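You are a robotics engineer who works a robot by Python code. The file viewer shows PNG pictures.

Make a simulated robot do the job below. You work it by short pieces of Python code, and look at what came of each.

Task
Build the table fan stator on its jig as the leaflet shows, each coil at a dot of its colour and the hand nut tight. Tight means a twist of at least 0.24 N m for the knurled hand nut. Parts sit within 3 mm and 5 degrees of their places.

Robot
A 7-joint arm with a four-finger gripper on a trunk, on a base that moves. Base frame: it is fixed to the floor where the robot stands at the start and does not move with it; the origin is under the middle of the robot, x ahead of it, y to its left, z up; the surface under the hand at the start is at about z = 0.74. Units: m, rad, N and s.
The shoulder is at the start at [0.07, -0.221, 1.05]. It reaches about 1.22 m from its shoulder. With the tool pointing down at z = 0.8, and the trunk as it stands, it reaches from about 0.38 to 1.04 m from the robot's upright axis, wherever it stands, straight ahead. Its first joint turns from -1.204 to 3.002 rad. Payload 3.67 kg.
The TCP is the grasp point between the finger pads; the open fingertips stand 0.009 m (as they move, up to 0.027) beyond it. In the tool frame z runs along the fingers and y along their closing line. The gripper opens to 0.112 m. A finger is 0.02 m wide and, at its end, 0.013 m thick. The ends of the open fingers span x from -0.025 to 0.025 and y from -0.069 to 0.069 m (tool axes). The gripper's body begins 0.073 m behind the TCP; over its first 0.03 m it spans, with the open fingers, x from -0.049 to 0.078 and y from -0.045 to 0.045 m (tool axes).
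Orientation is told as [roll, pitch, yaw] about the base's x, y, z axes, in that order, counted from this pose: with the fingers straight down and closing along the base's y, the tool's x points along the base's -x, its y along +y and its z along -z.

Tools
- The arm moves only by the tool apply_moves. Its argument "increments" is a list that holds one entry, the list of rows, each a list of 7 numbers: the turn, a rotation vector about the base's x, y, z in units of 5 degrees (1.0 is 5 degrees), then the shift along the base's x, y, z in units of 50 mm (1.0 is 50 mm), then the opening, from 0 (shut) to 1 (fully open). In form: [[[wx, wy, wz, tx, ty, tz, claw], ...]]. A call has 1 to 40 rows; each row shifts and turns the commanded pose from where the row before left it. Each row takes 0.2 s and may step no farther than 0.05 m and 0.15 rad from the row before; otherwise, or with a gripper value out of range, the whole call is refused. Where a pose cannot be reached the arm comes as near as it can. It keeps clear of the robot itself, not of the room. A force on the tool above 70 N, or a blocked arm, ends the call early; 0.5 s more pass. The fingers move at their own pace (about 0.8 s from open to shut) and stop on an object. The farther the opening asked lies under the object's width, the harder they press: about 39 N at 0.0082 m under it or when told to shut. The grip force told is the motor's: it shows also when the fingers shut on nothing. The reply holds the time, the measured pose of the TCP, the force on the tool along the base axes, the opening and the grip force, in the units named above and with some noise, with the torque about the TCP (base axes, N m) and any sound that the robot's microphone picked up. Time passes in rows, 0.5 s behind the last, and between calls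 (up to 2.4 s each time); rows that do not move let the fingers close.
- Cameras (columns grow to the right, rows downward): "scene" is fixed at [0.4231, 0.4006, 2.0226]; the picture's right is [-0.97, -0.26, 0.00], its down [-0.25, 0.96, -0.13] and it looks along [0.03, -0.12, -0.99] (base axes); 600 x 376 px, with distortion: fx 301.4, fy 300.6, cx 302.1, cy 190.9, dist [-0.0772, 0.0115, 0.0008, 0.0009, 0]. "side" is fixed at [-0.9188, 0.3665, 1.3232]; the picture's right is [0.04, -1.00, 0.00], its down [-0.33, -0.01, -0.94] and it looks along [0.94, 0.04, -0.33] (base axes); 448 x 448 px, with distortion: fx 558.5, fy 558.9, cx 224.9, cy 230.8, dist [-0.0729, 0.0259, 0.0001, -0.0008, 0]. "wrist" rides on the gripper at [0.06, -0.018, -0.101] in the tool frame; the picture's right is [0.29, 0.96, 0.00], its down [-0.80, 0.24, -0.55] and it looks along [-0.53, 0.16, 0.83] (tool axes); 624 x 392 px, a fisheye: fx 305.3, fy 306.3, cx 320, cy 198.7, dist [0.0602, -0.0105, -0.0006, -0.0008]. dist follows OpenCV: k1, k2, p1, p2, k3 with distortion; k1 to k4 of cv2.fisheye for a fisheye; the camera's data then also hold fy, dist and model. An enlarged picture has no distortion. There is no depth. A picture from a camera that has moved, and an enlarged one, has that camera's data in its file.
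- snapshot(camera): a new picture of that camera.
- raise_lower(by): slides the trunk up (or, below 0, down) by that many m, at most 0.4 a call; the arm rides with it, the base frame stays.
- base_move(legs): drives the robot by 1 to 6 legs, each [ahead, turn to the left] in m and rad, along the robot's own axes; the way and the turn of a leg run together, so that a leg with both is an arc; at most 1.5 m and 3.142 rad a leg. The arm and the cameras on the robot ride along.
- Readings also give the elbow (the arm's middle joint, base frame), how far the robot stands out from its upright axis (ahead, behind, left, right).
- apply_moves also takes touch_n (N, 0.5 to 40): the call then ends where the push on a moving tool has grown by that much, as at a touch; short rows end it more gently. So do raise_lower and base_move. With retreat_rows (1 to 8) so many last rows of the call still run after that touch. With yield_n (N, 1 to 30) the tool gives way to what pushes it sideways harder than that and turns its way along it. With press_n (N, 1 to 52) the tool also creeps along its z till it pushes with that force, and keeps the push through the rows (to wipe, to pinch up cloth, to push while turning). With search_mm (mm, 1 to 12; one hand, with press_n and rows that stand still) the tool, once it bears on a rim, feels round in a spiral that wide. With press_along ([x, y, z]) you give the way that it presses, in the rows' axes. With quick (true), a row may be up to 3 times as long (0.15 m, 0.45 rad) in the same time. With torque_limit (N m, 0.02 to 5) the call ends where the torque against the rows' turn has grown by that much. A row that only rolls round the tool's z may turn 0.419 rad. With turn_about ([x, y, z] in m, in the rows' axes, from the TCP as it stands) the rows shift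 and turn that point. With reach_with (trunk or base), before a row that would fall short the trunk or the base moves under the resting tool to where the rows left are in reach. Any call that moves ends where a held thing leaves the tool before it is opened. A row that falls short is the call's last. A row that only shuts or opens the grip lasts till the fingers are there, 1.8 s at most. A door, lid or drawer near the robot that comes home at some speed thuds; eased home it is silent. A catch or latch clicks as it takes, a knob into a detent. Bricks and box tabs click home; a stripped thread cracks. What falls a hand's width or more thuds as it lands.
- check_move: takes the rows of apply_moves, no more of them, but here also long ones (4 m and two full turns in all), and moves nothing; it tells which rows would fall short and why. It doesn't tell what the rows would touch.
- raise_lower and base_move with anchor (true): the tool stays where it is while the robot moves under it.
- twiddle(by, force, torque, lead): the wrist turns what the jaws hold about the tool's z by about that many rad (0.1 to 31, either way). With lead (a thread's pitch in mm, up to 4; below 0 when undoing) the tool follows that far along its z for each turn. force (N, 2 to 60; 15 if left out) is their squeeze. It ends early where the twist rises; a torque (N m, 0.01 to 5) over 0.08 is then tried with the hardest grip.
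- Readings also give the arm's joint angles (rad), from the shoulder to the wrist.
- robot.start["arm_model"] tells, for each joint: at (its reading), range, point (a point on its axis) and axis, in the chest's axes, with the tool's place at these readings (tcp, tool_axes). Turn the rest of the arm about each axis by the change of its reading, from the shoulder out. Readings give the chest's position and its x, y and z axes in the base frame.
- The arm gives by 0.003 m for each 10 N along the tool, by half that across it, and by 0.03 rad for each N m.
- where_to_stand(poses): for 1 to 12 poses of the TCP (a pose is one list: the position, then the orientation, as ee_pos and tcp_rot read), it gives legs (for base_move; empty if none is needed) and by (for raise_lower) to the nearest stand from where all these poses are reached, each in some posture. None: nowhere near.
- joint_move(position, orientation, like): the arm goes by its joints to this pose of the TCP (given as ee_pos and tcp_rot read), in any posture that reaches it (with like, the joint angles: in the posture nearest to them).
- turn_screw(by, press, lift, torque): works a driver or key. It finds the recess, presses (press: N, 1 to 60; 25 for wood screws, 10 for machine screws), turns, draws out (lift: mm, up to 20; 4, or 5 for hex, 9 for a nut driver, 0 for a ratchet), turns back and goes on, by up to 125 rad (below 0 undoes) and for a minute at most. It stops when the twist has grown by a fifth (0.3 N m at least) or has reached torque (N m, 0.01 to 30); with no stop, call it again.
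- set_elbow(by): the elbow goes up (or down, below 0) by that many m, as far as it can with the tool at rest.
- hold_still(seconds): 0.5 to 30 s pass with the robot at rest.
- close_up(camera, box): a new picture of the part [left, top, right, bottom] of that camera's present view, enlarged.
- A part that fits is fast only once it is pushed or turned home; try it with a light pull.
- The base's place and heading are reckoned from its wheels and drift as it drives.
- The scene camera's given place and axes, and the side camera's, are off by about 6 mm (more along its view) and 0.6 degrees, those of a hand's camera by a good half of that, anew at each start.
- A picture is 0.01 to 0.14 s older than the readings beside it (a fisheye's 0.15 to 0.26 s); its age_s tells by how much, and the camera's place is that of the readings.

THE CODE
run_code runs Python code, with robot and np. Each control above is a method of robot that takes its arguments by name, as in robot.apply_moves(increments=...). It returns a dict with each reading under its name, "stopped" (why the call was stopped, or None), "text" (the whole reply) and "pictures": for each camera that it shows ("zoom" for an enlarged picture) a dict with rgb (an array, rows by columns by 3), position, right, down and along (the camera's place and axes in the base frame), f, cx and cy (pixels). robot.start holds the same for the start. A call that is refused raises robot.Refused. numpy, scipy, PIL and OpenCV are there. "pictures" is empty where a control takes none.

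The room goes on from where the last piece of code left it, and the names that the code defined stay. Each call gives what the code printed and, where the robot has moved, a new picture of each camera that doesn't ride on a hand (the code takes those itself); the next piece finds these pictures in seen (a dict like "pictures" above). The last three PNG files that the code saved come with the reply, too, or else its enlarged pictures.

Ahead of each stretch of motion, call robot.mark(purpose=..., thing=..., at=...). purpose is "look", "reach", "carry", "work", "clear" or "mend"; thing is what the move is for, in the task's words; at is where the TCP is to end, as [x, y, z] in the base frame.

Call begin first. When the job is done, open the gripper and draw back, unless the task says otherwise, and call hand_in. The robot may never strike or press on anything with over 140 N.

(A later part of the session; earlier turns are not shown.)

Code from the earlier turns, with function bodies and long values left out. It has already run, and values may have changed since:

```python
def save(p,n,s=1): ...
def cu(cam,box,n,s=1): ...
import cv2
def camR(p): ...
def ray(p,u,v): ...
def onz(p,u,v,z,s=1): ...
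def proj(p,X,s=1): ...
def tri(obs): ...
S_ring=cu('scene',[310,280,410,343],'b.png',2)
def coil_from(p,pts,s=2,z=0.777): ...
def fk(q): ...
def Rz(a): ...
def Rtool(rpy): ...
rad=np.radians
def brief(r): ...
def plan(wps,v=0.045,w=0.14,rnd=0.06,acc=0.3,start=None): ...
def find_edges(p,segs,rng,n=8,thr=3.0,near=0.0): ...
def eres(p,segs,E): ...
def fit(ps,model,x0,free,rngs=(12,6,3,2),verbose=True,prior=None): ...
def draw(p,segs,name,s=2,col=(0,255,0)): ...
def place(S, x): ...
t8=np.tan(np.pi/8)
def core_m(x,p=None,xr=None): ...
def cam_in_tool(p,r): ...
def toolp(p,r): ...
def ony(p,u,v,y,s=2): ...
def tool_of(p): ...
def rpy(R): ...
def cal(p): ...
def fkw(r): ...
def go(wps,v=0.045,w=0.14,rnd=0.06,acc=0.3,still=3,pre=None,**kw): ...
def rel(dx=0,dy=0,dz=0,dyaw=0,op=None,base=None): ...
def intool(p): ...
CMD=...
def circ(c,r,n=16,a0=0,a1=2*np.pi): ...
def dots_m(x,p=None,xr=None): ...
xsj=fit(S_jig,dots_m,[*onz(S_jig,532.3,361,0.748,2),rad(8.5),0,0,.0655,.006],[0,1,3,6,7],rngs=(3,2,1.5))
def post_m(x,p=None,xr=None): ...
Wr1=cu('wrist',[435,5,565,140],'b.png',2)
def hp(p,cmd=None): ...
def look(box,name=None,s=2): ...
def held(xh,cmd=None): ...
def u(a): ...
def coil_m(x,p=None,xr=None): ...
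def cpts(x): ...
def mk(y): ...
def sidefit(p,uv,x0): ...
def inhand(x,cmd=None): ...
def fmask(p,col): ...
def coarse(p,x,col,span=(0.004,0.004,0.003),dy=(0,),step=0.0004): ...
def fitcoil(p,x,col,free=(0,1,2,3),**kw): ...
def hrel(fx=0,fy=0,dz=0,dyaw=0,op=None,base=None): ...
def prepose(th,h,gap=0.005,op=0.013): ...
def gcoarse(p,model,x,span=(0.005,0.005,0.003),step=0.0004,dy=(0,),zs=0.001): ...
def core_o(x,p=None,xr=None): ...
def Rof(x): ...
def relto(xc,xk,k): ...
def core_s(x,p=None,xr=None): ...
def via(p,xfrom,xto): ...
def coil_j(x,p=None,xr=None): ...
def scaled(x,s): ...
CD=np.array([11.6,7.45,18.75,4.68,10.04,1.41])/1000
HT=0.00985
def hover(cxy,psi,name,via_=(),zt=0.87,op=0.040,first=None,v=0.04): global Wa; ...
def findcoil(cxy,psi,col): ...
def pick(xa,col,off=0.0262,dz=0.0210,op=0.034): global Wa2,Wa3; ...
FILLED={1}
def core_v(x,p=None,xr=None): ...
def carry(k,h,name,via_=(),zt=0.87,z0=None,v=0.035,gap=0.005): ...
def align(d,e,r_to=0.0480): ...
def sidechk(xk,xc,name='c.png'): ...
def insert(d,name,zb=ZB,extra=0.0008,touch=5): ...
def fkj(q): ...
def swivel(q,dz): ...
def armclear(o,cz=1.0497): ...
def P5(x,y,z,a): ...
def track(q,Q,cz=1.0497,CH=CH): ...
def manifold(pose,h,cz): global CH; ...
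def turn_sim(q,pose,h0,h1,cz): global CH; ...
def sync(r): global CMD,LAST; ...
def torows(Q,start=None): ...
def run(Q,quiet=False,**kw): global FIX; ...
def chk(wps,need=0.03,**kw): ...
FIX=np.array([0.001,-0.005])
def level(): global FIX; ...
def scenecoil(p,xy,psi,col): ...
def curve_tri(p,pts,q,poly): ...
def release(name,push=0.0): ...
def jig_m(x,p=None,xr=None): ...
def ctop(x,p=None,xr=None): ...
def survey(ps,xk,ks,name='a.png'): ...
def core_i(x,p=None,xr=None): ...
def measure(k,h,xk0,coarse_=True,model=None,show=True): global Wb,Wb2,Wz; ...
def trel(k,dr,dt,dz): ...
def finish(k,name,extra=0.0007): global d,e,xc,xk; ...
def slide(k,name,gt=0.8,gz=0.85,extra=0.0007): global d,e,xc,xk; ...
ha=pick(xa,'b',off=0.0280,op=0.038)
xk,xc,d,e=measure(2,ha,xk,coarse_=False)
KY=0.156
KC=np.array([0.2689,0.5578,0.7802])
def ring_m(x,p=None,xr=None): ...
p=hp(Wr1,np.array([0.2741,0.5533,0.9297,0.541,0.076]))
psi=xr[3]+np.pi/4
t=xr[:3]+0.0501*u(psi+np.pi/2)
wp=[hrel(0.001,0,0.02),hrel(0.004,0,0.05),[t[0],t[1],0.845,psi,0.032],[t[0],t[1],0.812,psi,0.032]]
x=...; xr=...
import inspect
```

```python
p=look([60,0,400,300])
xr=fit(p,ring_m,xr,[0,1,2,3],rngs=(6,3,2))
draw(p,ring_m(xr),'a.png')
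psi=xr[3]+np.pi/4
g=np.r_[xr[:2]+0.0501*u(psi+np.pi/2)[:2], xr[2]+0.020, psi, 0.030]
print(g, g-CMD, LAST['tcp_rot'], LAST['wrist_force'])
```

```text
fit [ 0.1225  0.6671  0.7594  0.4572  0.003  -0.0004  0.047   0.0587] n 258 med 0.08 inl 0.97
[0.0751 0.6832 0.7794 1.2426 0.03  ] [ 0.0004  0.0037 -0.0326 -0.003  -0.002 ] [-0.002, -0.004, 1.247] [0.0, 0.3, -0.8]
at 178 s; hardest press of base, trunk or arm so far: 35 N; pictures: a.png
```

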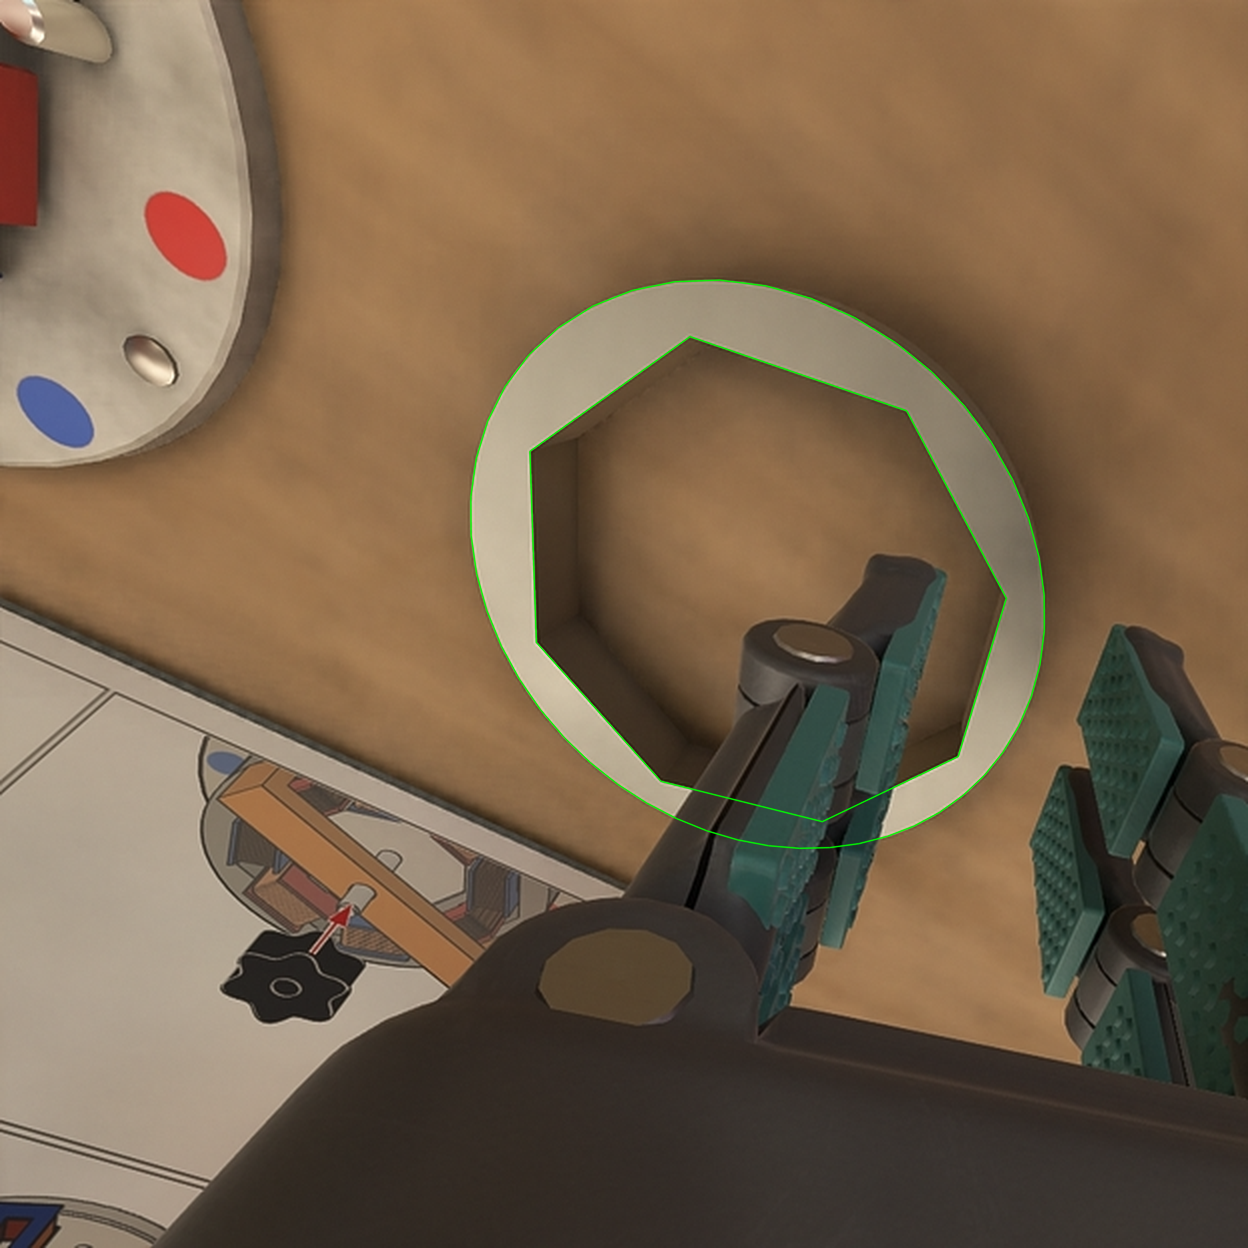

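```python
g[2]=xr[2]+0.019
robot.mark(purpose='reach',thing='stator ring',at=[float(v) for v in g[:3]])
Q=plan([g],v=0.02); Q=np.vstack([Q,g,rel(op=0.0,base=g),rel(op=0.0,base=g)])
r=run(Q)
p=look([60,0,400,300])
xr1=fit(p,ring_m,xr,[0,1,2,3,4,5],rngs=(12,6,3,2))
draw(p,ring_m(xr1),'a.png'); print(inhand(xr1))
look([250,130,400,280],'b.png')
```

```text
{'t': 180.4, 'stopped': None, 'ee_pos': [0.0759, 0.6796, 0.7797], 'tcp_rot': [0.0, 0.002, 1.237], 'wrist_force': [0.1, -0.8, 0.3], 'ft_torque': [0.0, 0.02, -0.05], 'grip_width': 0.0159, 'grasp_force': 39.3, 'joint angles': [1.545, -0.33, 1.108, 1.347, 1.651, 1.124, -1.901], 'elbow': [0.395, 0.3836, 1.2065]}
  extra: {'mean force': [0.06, -0.13, -0.03], "joints allow a turn about the tool's z of": [3.491, -1.047], 'hardest press of base, trunk or arm so far': '35 N', 'stops so far': 1}
fit [ 0.1224  0.6671  0.7584  0.4635  0.0001 -0.0002  0.047   0.0587] n 305 med 0.09 inl 0.93
[-0.     -0.05   -0.0199 -0.7791 -0.0002 -0.0002  0.047   0.0587]
at 180 s; hardest press of base, trunk or arm so far: 35 N; pictures: scene, side, a.png, b.png
```

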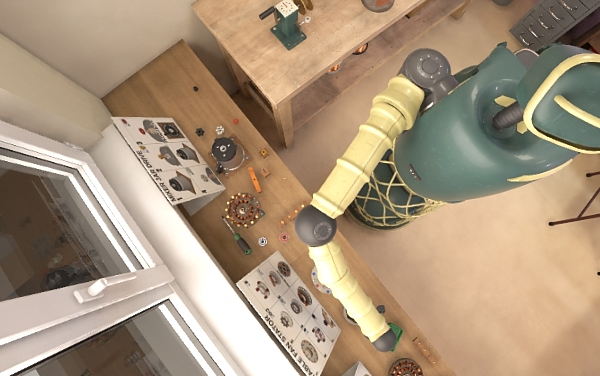

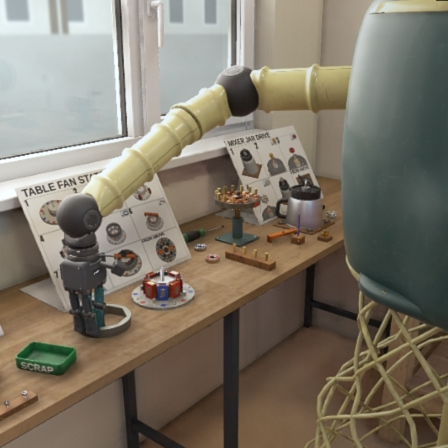

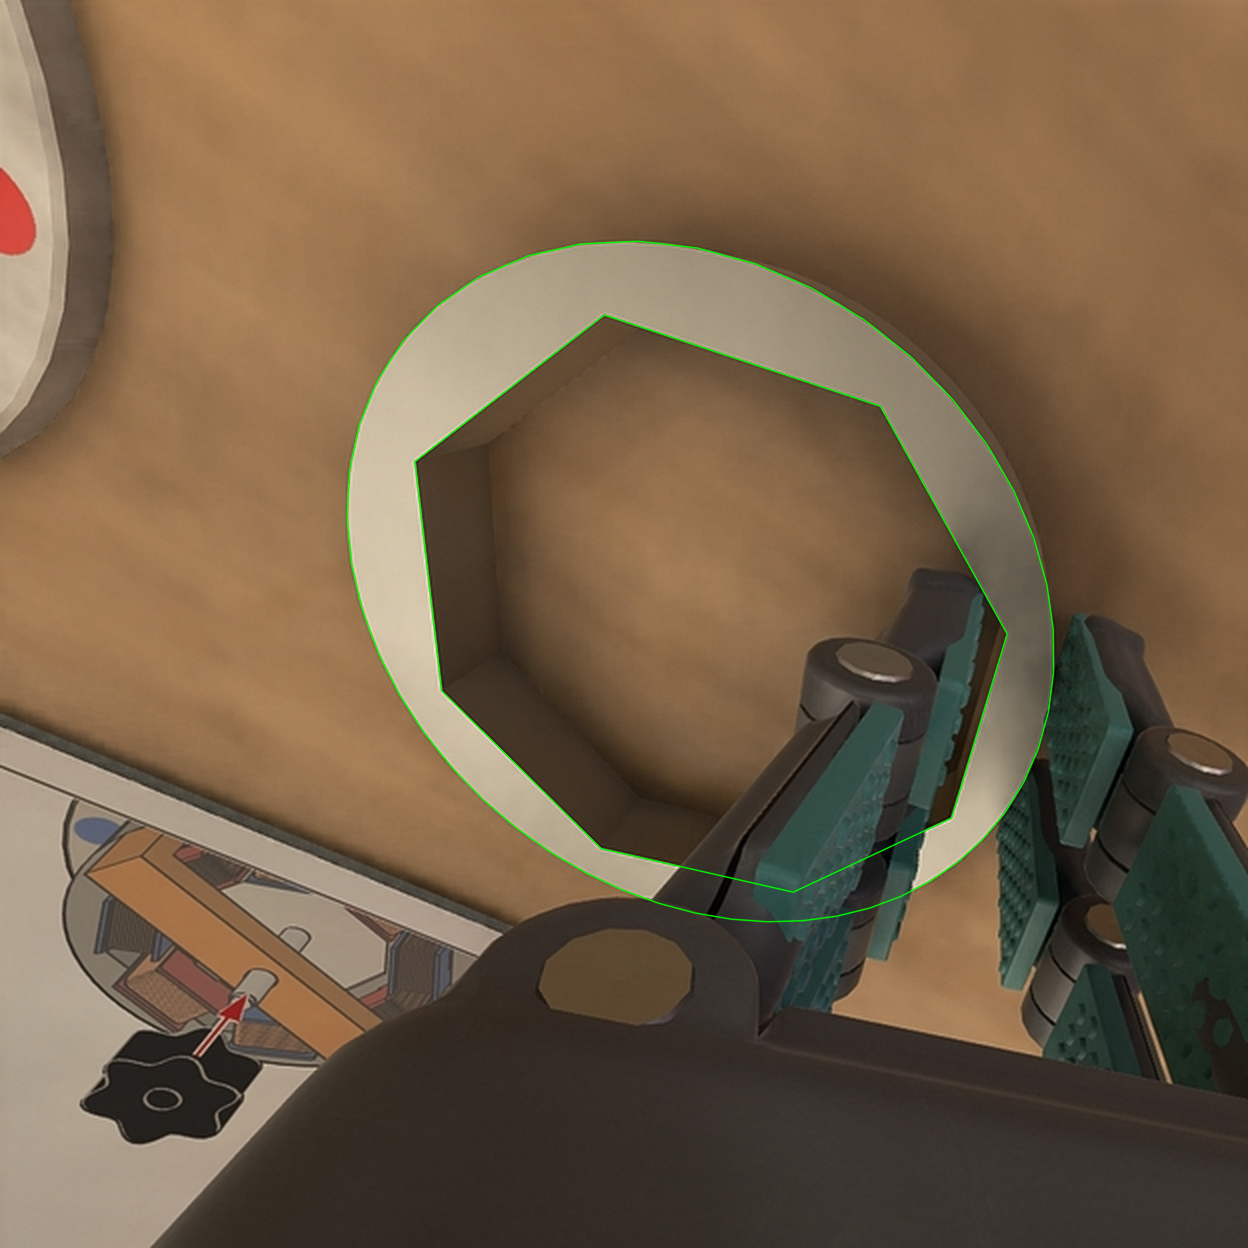

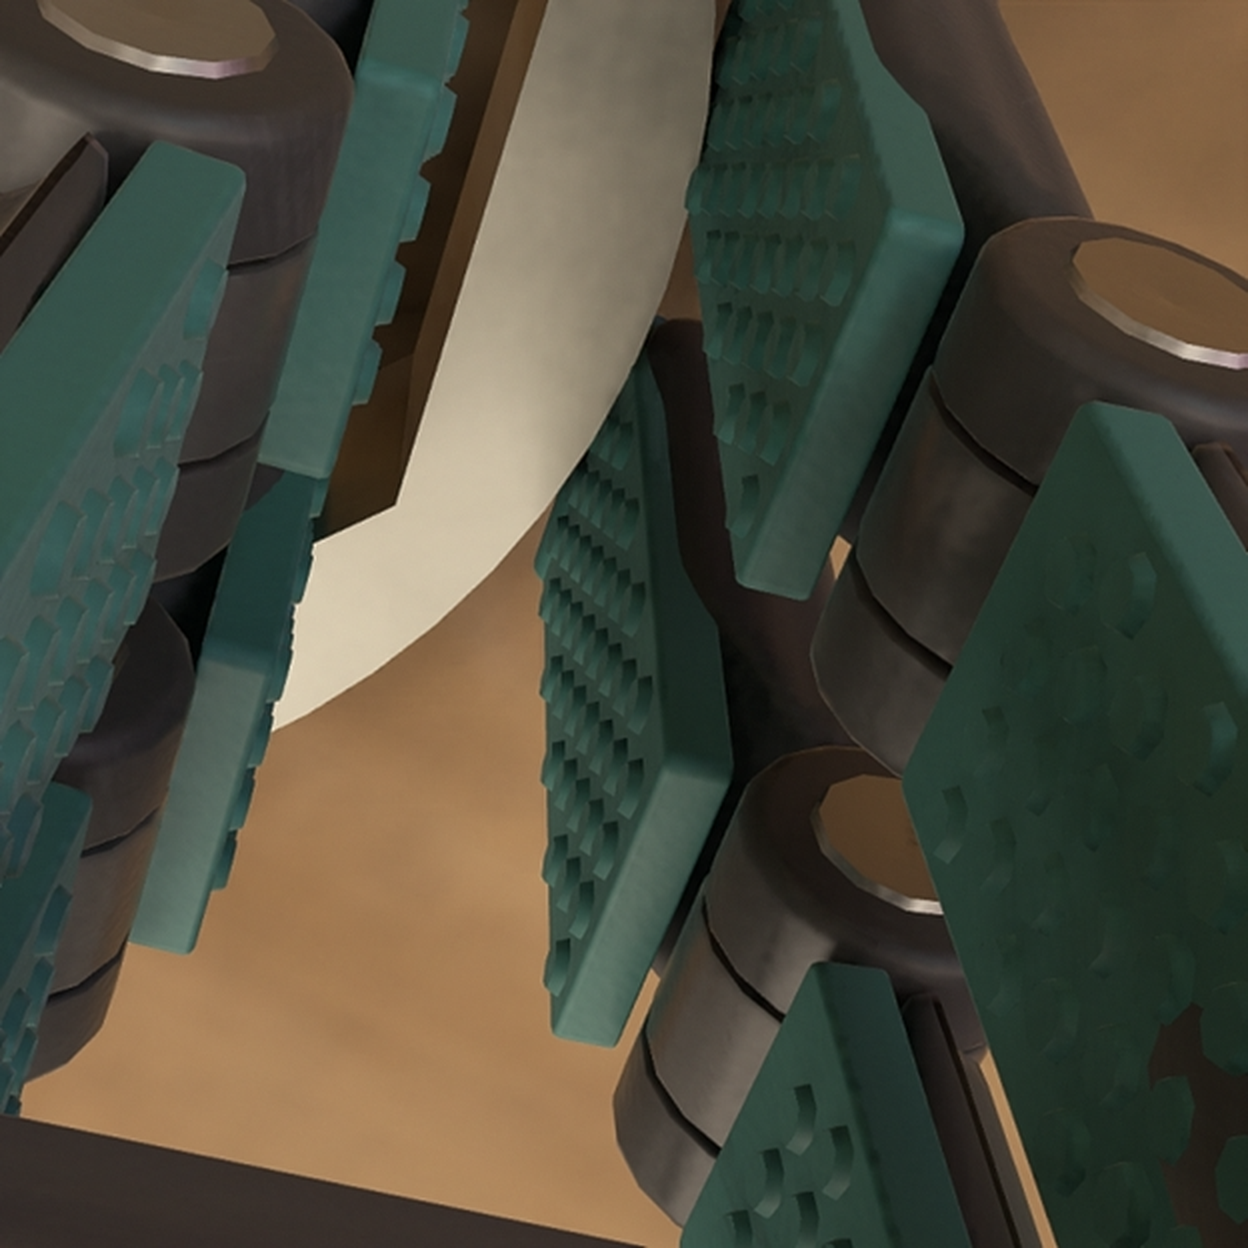

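```python
psiP=KY+np.pi/4
TP=np.r_[KC[:2]+0.050*u(psiP+np.pi/2)[:2],0.816]
robot.mark(purpose='carry',thing='stator ring',at=[float(v) for v in TP])
r=go([rel(dz=0.018)],v=0.008,still=1)
p=look([60,0,400,300])
x=held(inhand(xr1,g))
x=fit(p,ring_m,x,[0,1,2,3,4,5],rngs=(25,12,6,3,2))
draw(p,ring_m(x),'a.png'); print(inhand(x))
cu('side',[60,270,140,350],'b.png')
```

```text
{'t': 181.9, 'stopped': None, 'ee_pos': [0.0742, 0.6824, 0.797], 'tcp_rot': [-0.003, -0.001, 1.239], 'wrist_force': [-0.1, 0.1, -4.6], 'ft_torque': [0.09, 0.25, 0.03], 'grip_width': 0.0159, 'grasp_force': 38.8, 'joint angles': [1.567, -0.328, 1.127, 1.36, 1.662, 1.14, -1.897], 'elbow': [0.3977, 0.3831, 1.2164]}
  extra: {"joints allow a turn about the tool's z of": [3.491, -1.047], 'hardest press of base, trunk or arm so far': '35 N', 'stops so far': 1}
fit [0.1224 0.6672 0.776  0.4636 0.0057 0.0074 0.047  0.0587] n 307 med 0.08 inl 0.92
[ 0.0001 -0.05   -0.0204 -0.779   0.0088 -0.003   0.047   0.0587]
at 182 s; hardest press of base, trunk or arm so far: 35 N; pictures: scene, side, a.png, b.png
```

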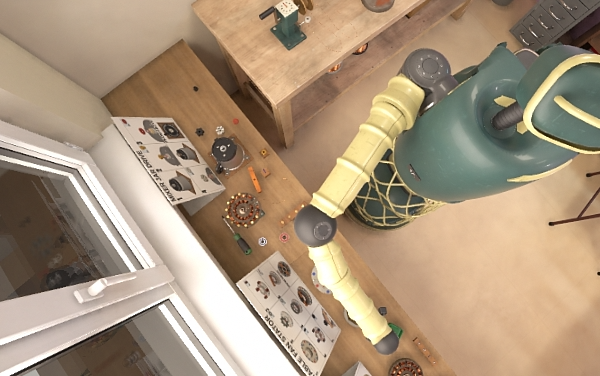

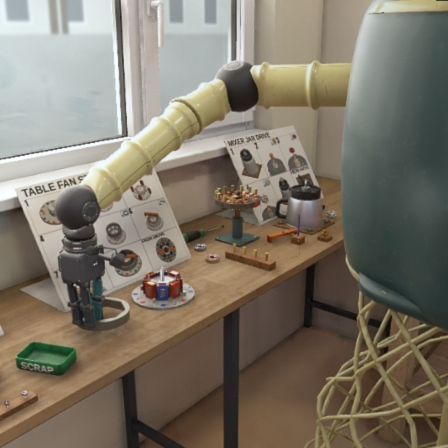

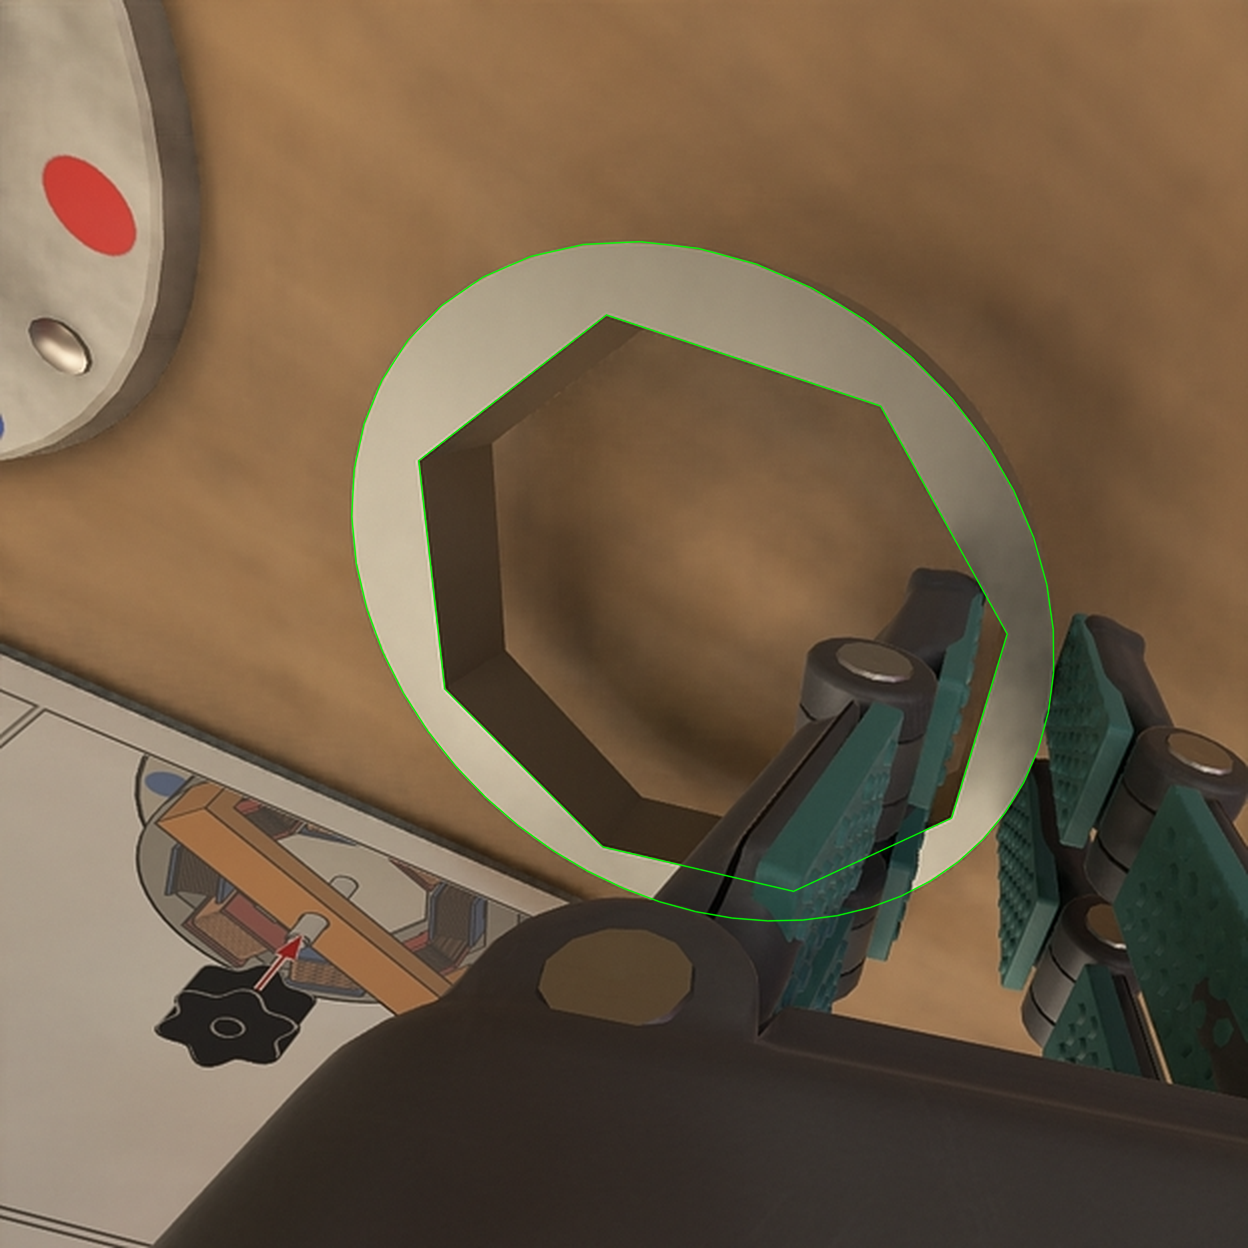

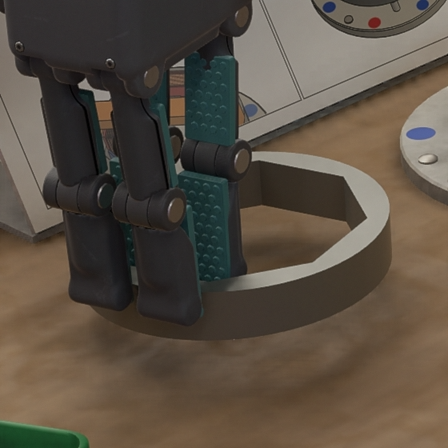

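```python
xh=inhand(x)
psiP=KY-xh[3]
tp=np.r_[KC[:2]-(Rz(psiP)@xh[:3])[:2],0.835,psiP,0.0]
w1=rel(dx=0.01,dy=-0.006); w1[2]=0.872
w2=tp.copy(); w2[2]=0.872
wps=[w1,w2,tp]; print(tp)
Q=plan(wps,v=0.025,rnd=[0.04,0.02])
for q in Q:
    c=held(xh,q); print(np.round([np.linalg.norm(c[:2]-KC[:2]),c[2]-0.0197],3),end='')
print()
if chk(wps,v=0.025,rnd=[0.04,0.02]):
    r=go(wps,v=0.025,rnd=[0.04,0.02],acc=0.22,still=2)
    p=look([60,0,400,300],'a.png')
    cu('side',[126,238,200,312],'b.png',2)
```

```text
[0.2287 0.5874 0.835  0.935  0.    ]
[0.182 0.761][0.18  0.773][0.177 0.792][0.17  0.815][0.151 0.829][0.127 0.832][0.103 0.832][0.078 0.832][0.054 0.832][0.03  0.832][0.007 0.829][0.    0.812][0.  0.8][0.    0.795]
14 rows: every row is in reach | winder clearance 0.322 elbow end [0.5424 0.2962 1.2767] min z 1.22 max nd 0.56 lim [1.25 0.08 1.37 0.79 1.15 0.82 1.09]
{'t': 185.4, 'stopped': None, 'ee_pos': [0.2273, 0.5862, 0.8361], 'tcp_rot': [-0.006, -0.005, 0.934], 'wrist_force': [-0.4, 0.0, -5.6], 'ft_torque': [0.17, 0.24, 0.02], 'grip_width': 0.0159, 'grasp_force': 39.1, 'joint angles': [1.684, -0.003, 1.098, 1.714, 1.618, 1.094, -1.587], 'elbow': [0.5411, 0.3006, 1.2782]}
  extra: {'mean force': [0.23, 0.27, -5.44], "joints allow a turn about the tool's z of": [4.887, -1.396], 'hardest press of base, trunk or arm so far': '35 N', 'stops so far': 1}
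at 185 s; hardest press of base, trunk or arm so far: 35 N; pictures: scene, side, a.png, b.png
```

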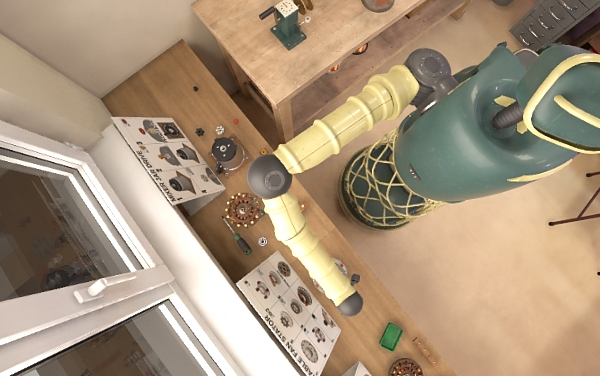

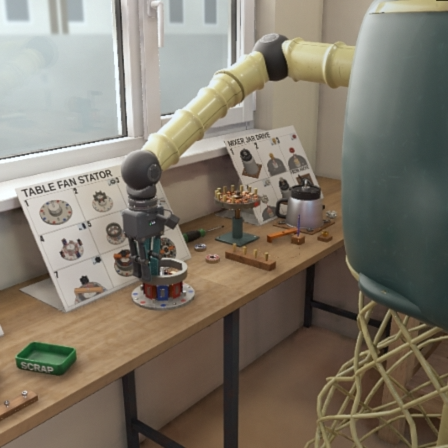

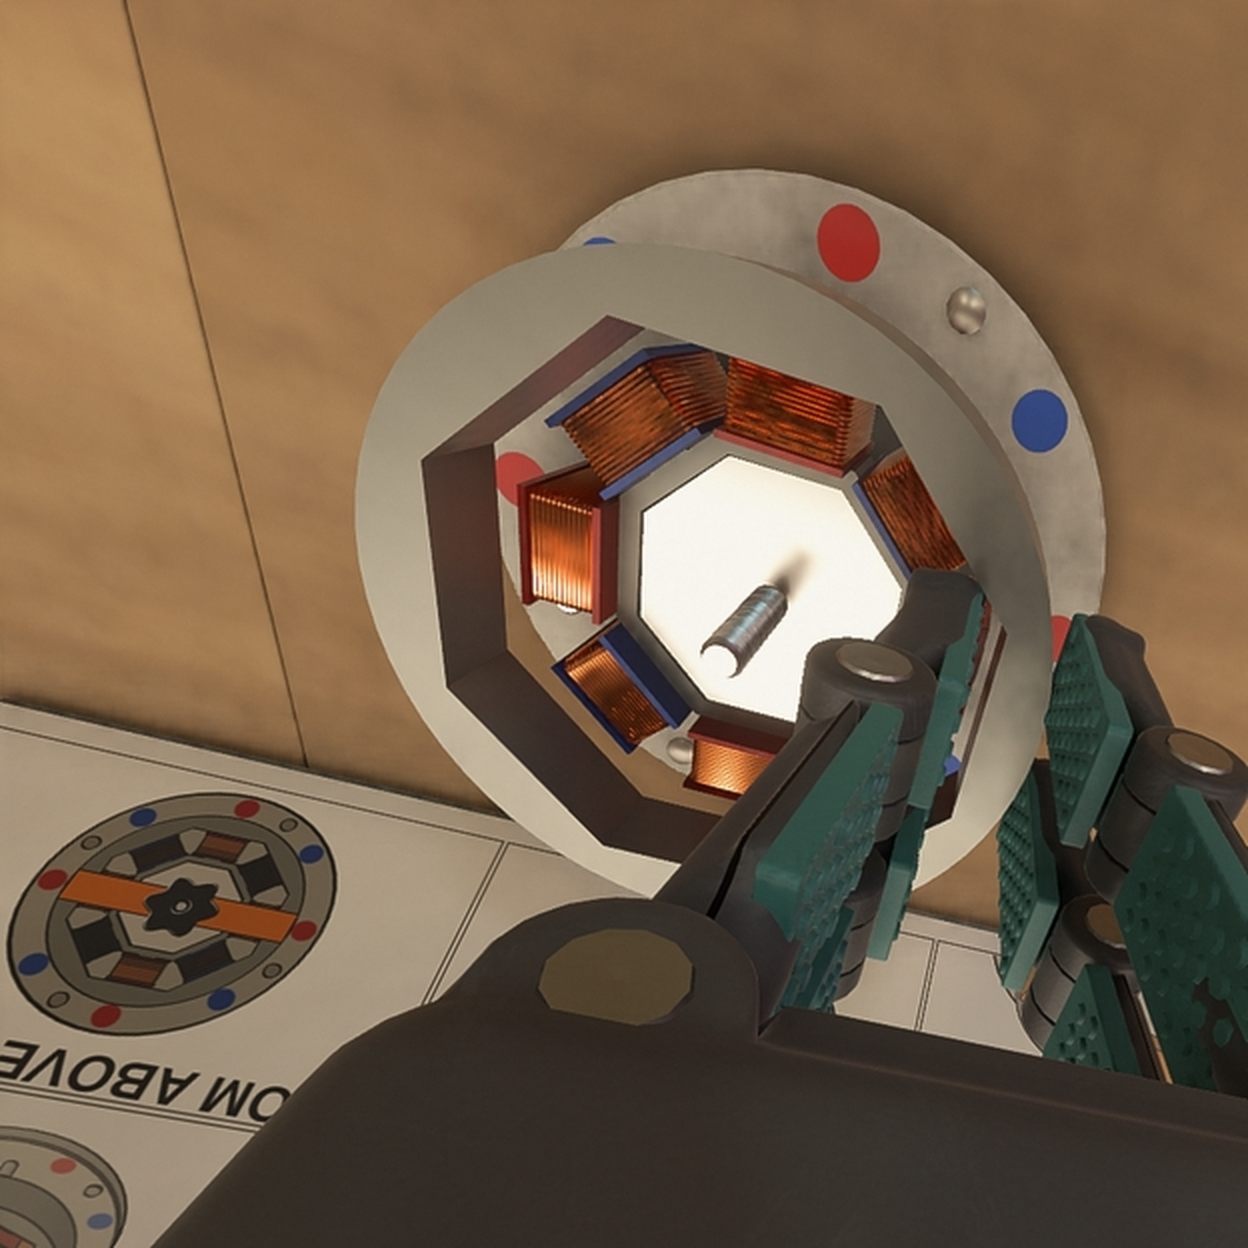

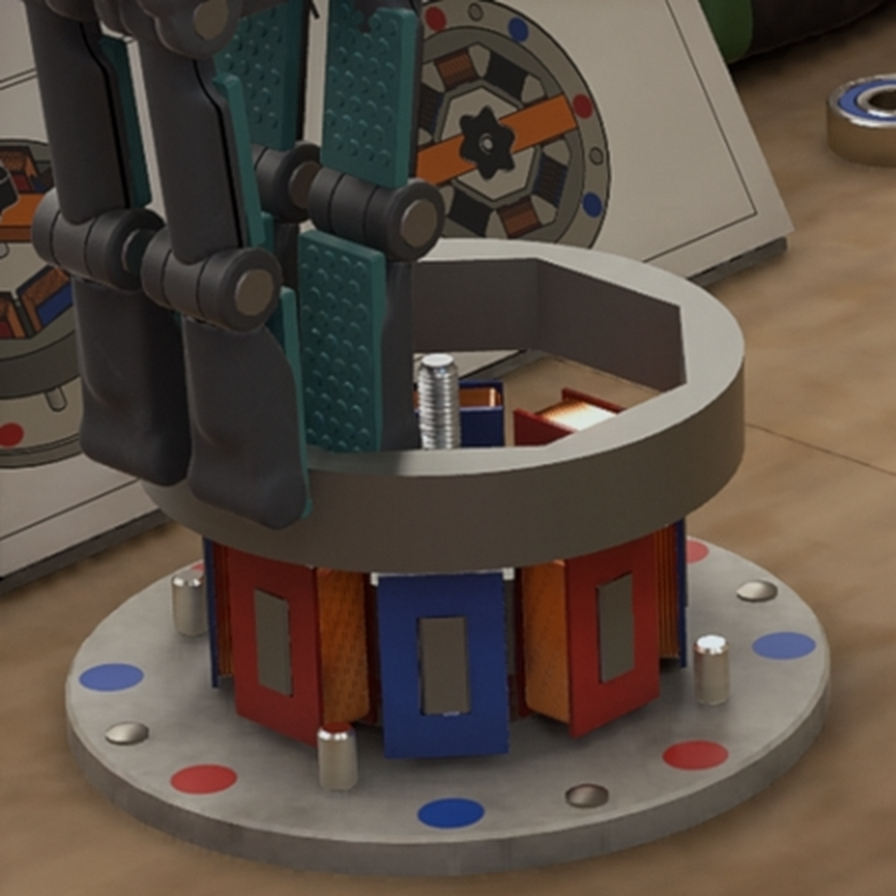

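```python
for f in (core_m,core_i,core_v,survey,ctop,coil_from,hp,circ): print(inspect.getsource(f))
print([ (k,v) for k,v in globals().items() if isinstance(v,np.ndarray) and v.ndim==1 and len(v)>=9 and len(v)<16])
print(CD, xsj)
x=fit(p,ring_m,held(xh),[0,1,2,3,4,5],rngs=(6,3,2)); xh=inhand(x); print(xh)
p2=look([190,80,330,220],'a.png')
```

```text
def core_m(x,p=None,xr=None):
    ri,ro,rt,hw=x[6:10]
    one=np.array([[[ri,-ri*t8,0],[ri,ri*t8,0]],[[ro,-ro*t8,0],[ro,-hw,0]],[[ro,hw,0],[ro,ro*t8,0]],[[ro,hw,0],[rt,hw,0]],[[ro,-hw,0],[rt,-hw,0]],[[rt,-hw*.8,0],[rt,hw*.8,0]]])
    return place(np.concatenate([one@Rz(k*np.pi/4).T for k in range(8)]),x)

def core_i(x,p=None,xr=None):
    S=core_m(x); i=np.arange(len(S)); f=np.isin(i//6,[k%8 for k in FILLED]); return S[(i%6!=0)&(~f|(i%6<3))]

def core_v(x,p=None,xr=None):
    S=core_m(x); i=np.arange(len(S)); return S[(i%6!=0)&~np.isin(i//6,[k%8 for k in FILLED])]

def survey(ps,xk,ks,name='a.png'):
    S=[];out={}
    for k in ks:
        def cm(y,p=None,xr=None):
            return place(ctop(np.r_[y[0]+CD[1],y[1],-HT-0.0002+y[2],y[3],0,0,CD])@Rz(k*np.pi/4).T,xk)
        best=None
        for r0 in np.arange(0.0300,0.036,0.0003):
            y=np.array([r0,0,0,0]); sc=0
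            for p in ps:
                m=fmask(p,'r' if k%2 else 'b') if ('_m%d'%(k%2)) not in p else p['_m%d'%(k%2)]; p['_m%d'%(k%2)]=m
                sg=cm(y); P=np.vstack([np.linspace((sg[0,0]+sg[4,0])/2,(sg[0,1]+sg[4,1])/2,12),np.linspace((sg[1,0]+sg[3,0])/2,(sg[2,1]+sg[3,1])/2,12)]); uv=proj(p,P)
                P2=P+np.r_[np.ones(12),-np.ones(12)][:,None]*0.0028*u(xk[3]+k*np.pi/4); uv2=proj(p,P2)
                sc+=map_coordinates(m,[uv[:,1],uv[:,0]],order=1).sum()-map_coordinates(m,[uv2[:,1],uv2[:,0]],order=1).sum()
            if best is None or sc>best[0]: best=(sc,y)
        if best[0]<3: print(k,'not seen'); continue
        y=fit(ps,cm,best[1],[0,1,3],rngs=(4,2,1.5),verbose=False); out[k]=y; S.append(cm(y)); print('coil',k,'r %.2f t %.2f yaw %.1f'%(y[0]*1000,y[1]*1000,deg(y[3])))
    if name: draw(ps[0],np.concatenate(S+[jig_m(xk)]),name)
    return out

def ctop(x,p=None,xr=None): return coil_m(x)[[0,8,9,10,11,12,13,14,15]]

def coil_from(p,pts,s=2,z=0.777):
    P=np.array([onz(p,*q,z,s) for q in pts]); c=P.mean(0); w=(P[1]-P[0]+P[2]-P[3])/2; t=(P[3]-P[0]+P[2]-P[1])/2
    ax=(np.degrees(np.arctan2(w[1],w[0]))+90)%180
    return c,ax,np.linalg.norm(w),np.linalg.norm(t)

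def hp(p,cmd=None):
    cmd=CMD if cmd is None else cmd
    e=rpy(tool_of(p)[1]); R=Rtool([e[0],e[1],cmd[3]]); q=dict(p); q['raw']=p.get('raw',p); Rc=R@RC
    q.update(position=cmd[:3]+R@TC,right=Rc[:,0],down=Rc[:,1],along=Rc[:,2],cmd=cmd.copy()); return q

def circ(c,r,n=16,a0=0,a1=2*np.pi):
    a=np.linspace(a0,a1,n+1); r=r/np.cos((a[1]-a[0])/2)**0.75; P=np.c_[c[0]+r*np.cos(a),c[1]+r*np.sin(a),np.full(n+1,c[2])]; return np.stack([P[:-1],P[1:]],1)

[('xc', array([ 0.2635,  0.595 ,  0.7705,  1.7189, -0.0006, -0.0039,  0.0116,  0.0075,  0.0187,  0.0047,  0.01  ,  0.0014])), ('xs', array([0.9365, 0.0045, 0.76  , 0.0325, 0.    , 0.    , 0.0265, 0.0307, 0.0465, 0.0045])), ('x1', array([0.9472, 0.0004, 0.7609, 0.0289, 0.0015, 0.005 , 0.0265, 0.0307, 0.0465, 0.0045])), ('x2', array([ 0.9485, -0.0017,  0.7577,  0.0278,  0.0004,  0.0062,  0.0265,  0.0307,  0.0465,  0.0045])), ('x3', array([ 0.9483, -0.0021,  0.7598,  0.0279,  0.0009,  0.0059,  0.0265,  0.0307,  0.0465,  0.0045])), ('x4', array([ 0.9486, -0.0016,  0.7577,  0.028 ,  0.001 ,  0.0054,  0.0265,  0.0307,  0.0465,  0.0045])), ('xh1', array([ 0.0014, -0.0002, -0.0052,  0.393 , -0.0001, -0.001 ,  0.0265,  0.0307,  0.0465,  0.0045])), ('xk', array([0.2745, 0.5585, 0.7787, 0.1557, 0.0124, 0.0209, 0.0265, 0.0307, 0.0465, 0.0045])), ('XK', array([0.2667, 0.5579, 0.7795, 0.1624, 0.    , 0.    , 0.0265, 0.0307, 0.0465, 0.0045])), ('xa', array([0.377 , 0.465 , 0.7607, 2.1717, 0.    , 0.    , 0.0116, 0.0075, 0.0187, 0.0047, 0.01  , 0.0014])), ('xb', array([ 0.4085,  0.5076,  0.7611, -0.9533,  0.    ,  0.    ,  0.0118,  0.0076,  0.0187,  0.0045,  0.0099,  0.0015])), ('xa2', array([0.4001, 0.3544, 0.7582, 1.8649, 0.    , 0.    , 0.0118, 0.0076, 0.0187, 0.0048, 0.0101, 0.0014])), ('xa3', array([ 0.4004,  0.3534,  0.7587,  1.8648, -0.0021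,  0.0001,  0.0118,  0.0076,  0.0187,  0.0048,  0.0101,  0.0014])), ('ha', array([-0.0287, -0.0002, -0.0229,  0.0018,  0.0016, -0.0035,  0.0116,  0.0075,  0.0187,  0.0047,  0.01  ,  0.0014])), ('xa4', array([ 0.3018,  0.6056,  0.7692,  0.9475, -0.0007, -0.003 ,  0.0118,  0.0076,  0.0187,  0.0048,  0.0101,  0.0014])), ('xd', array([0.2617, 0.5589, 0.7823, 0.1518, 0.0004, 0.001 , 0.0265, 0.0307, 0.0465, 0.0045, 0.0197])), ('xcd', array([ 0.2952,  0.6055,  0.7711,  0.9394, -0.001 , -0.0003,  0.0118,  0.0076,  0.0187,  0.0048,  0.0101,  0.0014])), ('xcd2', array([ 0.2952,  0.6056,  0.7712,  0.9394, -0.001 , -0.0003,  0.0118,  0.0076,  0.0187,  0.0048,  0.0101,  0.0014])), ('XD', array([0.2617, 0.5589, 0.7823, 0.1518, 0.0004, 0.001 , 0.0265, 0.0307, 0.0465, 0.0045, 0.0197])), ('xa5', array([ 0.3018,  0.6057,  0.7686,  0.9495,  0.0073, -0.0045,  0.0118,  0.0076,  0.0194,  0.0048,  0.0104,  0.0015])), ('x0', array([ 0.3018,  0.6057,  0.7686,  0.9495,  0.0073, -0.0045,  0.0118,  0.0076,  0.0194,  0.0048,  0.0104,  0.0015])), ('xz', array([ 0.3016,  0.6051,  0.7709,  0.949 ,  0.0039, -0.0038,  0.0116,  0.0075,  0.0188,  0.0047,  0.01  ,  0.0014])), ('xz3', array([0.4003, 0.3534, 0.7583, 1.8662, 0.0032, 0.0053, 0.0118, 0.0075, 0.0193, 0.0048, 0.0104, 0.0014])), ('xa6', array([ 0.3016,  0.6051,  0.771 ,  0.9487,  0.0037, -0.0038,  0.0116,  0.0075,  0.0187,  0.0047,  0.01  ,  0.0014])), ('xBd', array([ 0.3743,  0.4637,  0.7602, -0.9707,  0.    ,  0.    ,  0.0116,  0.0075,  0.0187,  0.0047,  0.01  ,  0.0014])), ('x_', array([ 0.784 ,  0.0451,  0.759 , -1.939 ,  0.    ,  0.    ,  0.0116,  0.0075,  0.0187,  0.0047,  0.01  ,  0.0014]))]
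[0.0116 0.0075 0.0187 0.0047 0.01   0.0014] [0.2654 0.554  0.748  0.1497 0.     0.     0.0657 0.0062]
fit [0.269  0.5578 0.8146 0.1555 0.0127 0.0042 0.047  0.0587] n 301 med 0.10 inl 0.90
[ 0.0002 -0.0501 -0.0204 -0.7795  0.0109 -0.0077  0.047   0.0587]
at 185 s; hardest press of base, trunk or arm so far: 35 N; pictures: a.png
```

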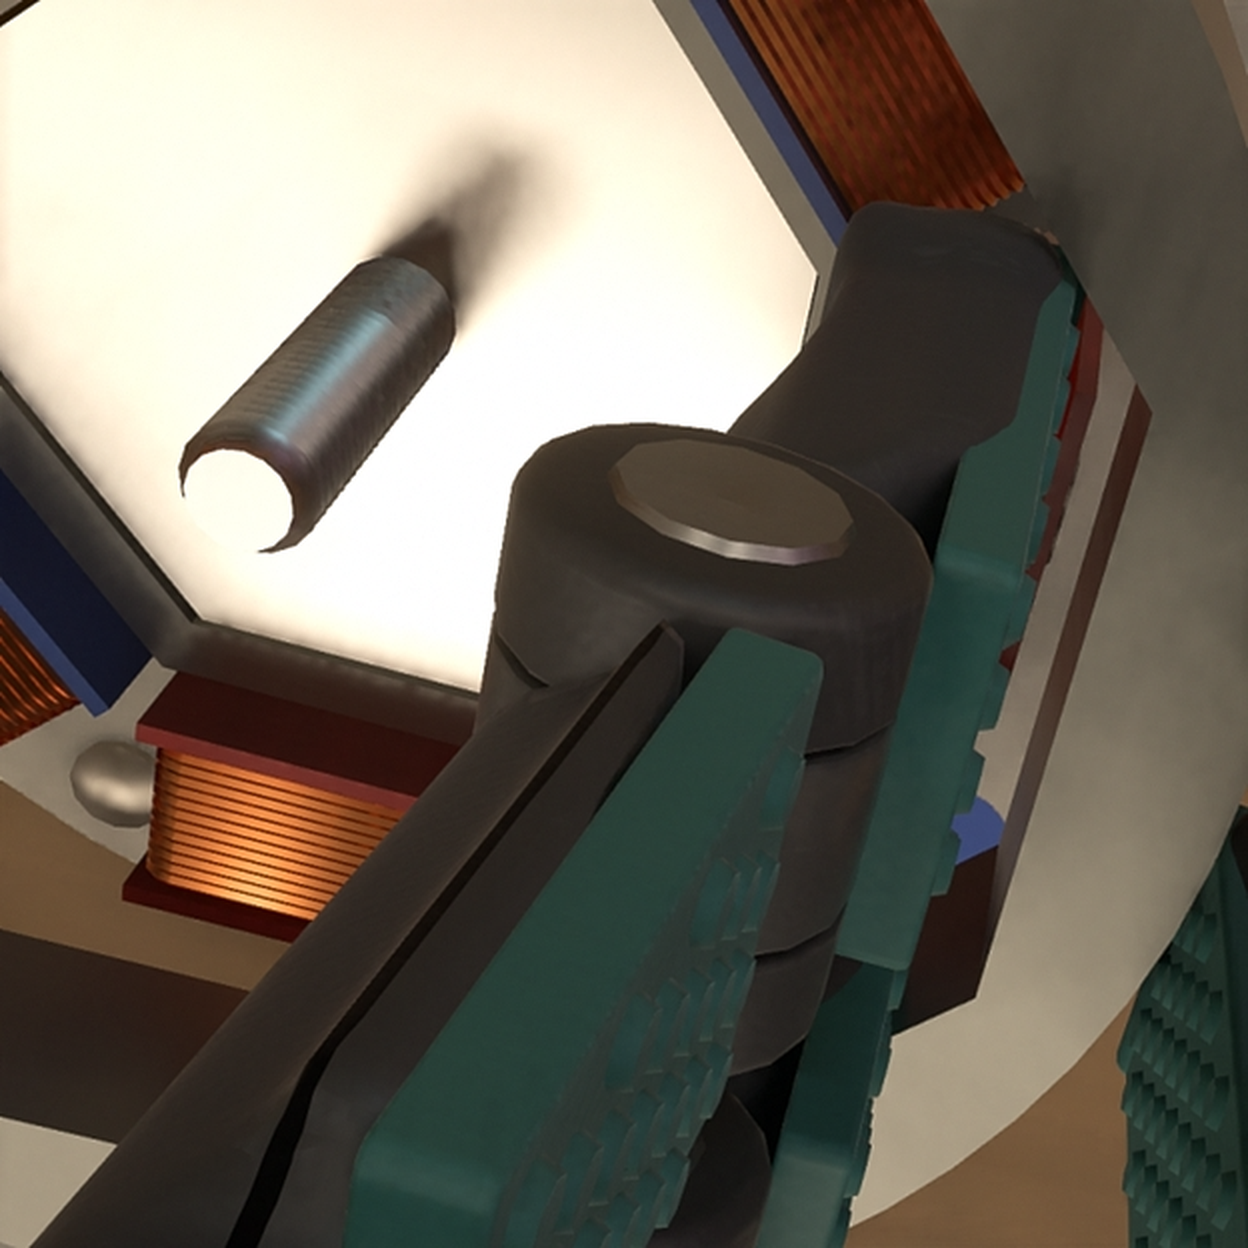

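```python
from matplotlib.path import Path as MPath
```

```text
Traceback (most recent call last):
  File "code79", line 1, in <module>
    from matplotlib.path import Path as MPath
ModuleNotFoundError: No module named 'matplotlib'
at 185 s; hardest press of base, trunk or arm so far: 35 N; pictures: none, as the robot has not moved
```

```python
pref=intool(p)
FPOLY=np.array([[645,905],[795,720],[798,650],[865,628],[895,600],[905,560],[990,565],[1010,630],[1060,610],[1248,610],[1248,1248],[100,1248],[330,1050],[530,900]],np.float32)
def vis_f(P,p):
    cmd=p['cmd']; Ph=(P-cmd[:3])@Rz(cmd[3]); uv=proj(pref,Ph,2)
    return np.array([cv2.pointPolygonTest(FPOLY,(float(a),float(b)),False)<0 for a,b in uv])
def vis_r(P,p,xrg,m=0.0012):
    Rr=Rof(xrg); Pl=(P-xrg[:3])@Rr; C=(p['position']-xrg[:3])@Rr; ok=np.ones(len(P),bool)
    N=np.array([u(k*np.pi/4)[:2] for k in range(8)])
    for z in np.linspace(0,-0.0197,6):
        t=(z-Pl[:,2])/(C[2]-Pl[:,2]); X=Pl+(C-Pl)*t[:,None]
        ins=((X[:,:2]@N.T).max(1)>0.047-m)&(np.linalg.norm(X[:,:2],axis=1)<0.0587+m)&(t>0)
        ok&=~ins
    return ok
def split(S,L=0.006):
    o=[]
    for a,b in S:
        n=max(1,int(np.ceil(np.linalg.norm(b-a)/L))); P=np.linspace(a,b,n+1); o+=list(np.stack([P[:-1],P[1:]],1))
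    return np.array(o)
def asm_parts():
    ri,ro=0.0265,0.0307
    A=[np.array([[[ri,-ri*t8*.9,0],[ri,ri*t8*.9,0]]])@Rz(k*np.pi/4).T for k in range(8)]
    C=[ctop(np.r_[0.0309+CD[1],0,-HT-0.0002,0,0,0,CD])@Rz(k*np.pi/4).T for k in range(8)]
    D=[circ(Rz(k*np.pi/4)@[xsj[6],0,-0.0322],0.00625,16) for k in range(8)]
    return [split(np.concatenate(s)) for s in (A,C,D)]
AP=asm_parts(); USE=[0,1,2]
def asm_m(x,p=None,xr=None):
    S0=np.concatenate([AP[i] for i in USE]); Sr=place(S0,x if xr is None else xr)
    key=(id(p),tuple(USE),tuple(np.round(x if xr is None else xr,6)))
    if asm_m.key!=key:
        ok=np.ones(len(S0),bool)
        for e in (0,1): ok&=vis_f(Sr[:,e],p)&vis_r(Sr[:,e],p,XRG)
        asm_m.key=key; asm_m.ok=ok
    return place(S0[asm_m.ok],x)
asm_m.key=None
XRG=x.copy()
p2=look([165,70,325,230])
xa=np.r_[KC,KY,0,0]
xa=gcoarse(p,asm_m,xa,span=(0.004,0.004,0.003),dy=(-0.015,0,0.015))
xa=fit([p,p2],asm_m,xa,[0,1,2,3],rngs=(4,2,1.5))
draw(p,asm_m(xa,p),'a.png'); draw(p2,asm_m(xa,p2),'b.png')
for USE in ([0,2],[1],[1,2],[0,1]): fit([p,p2],asm_m,xa,[0,1,2,3],rngs=(2,1.5))
USE=[0,1,2]; fit([p,p2],asm_m,xa,[0,1,2,3,4,5],rngs=(2,1.5))
print('ring bottom',place([[0,0,-0.0197]],XRG))
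```

```text
gcoarse 0.75 fit [0.2697 0.5583 0.7802 0.1454 0.     0.    ] n 708 med 0.43 inl 0.81
fit [0.2698 0.5584 0.7793 0.1524 0.     0.    ] n 266 med 0.18 inl 0.88
fit [0.2697 0.5583 0.7802 0.1414 0.     0.    ] n 478 med 0.27 inl 0.93
fit [0.2697 0.5583 0.7802 0.1425 0.     0.    ] n 548 med 0.31 inl 0.87
fit [0.2697 0.5583 0.7803 0.1418 0.     0.    ] n 644 med 0.36 inl 0.85
fit [ 0.27    0.5584  0.7797  0.1438 -0.0013 -0.0084] n 724 med 0.36 inl 0.77
ring bottom [[0.269  0.5581 0.7949]]
at 185 s; hardest press of base, trunk or arm so far: 35 N; pictures: a.png, b.png
```

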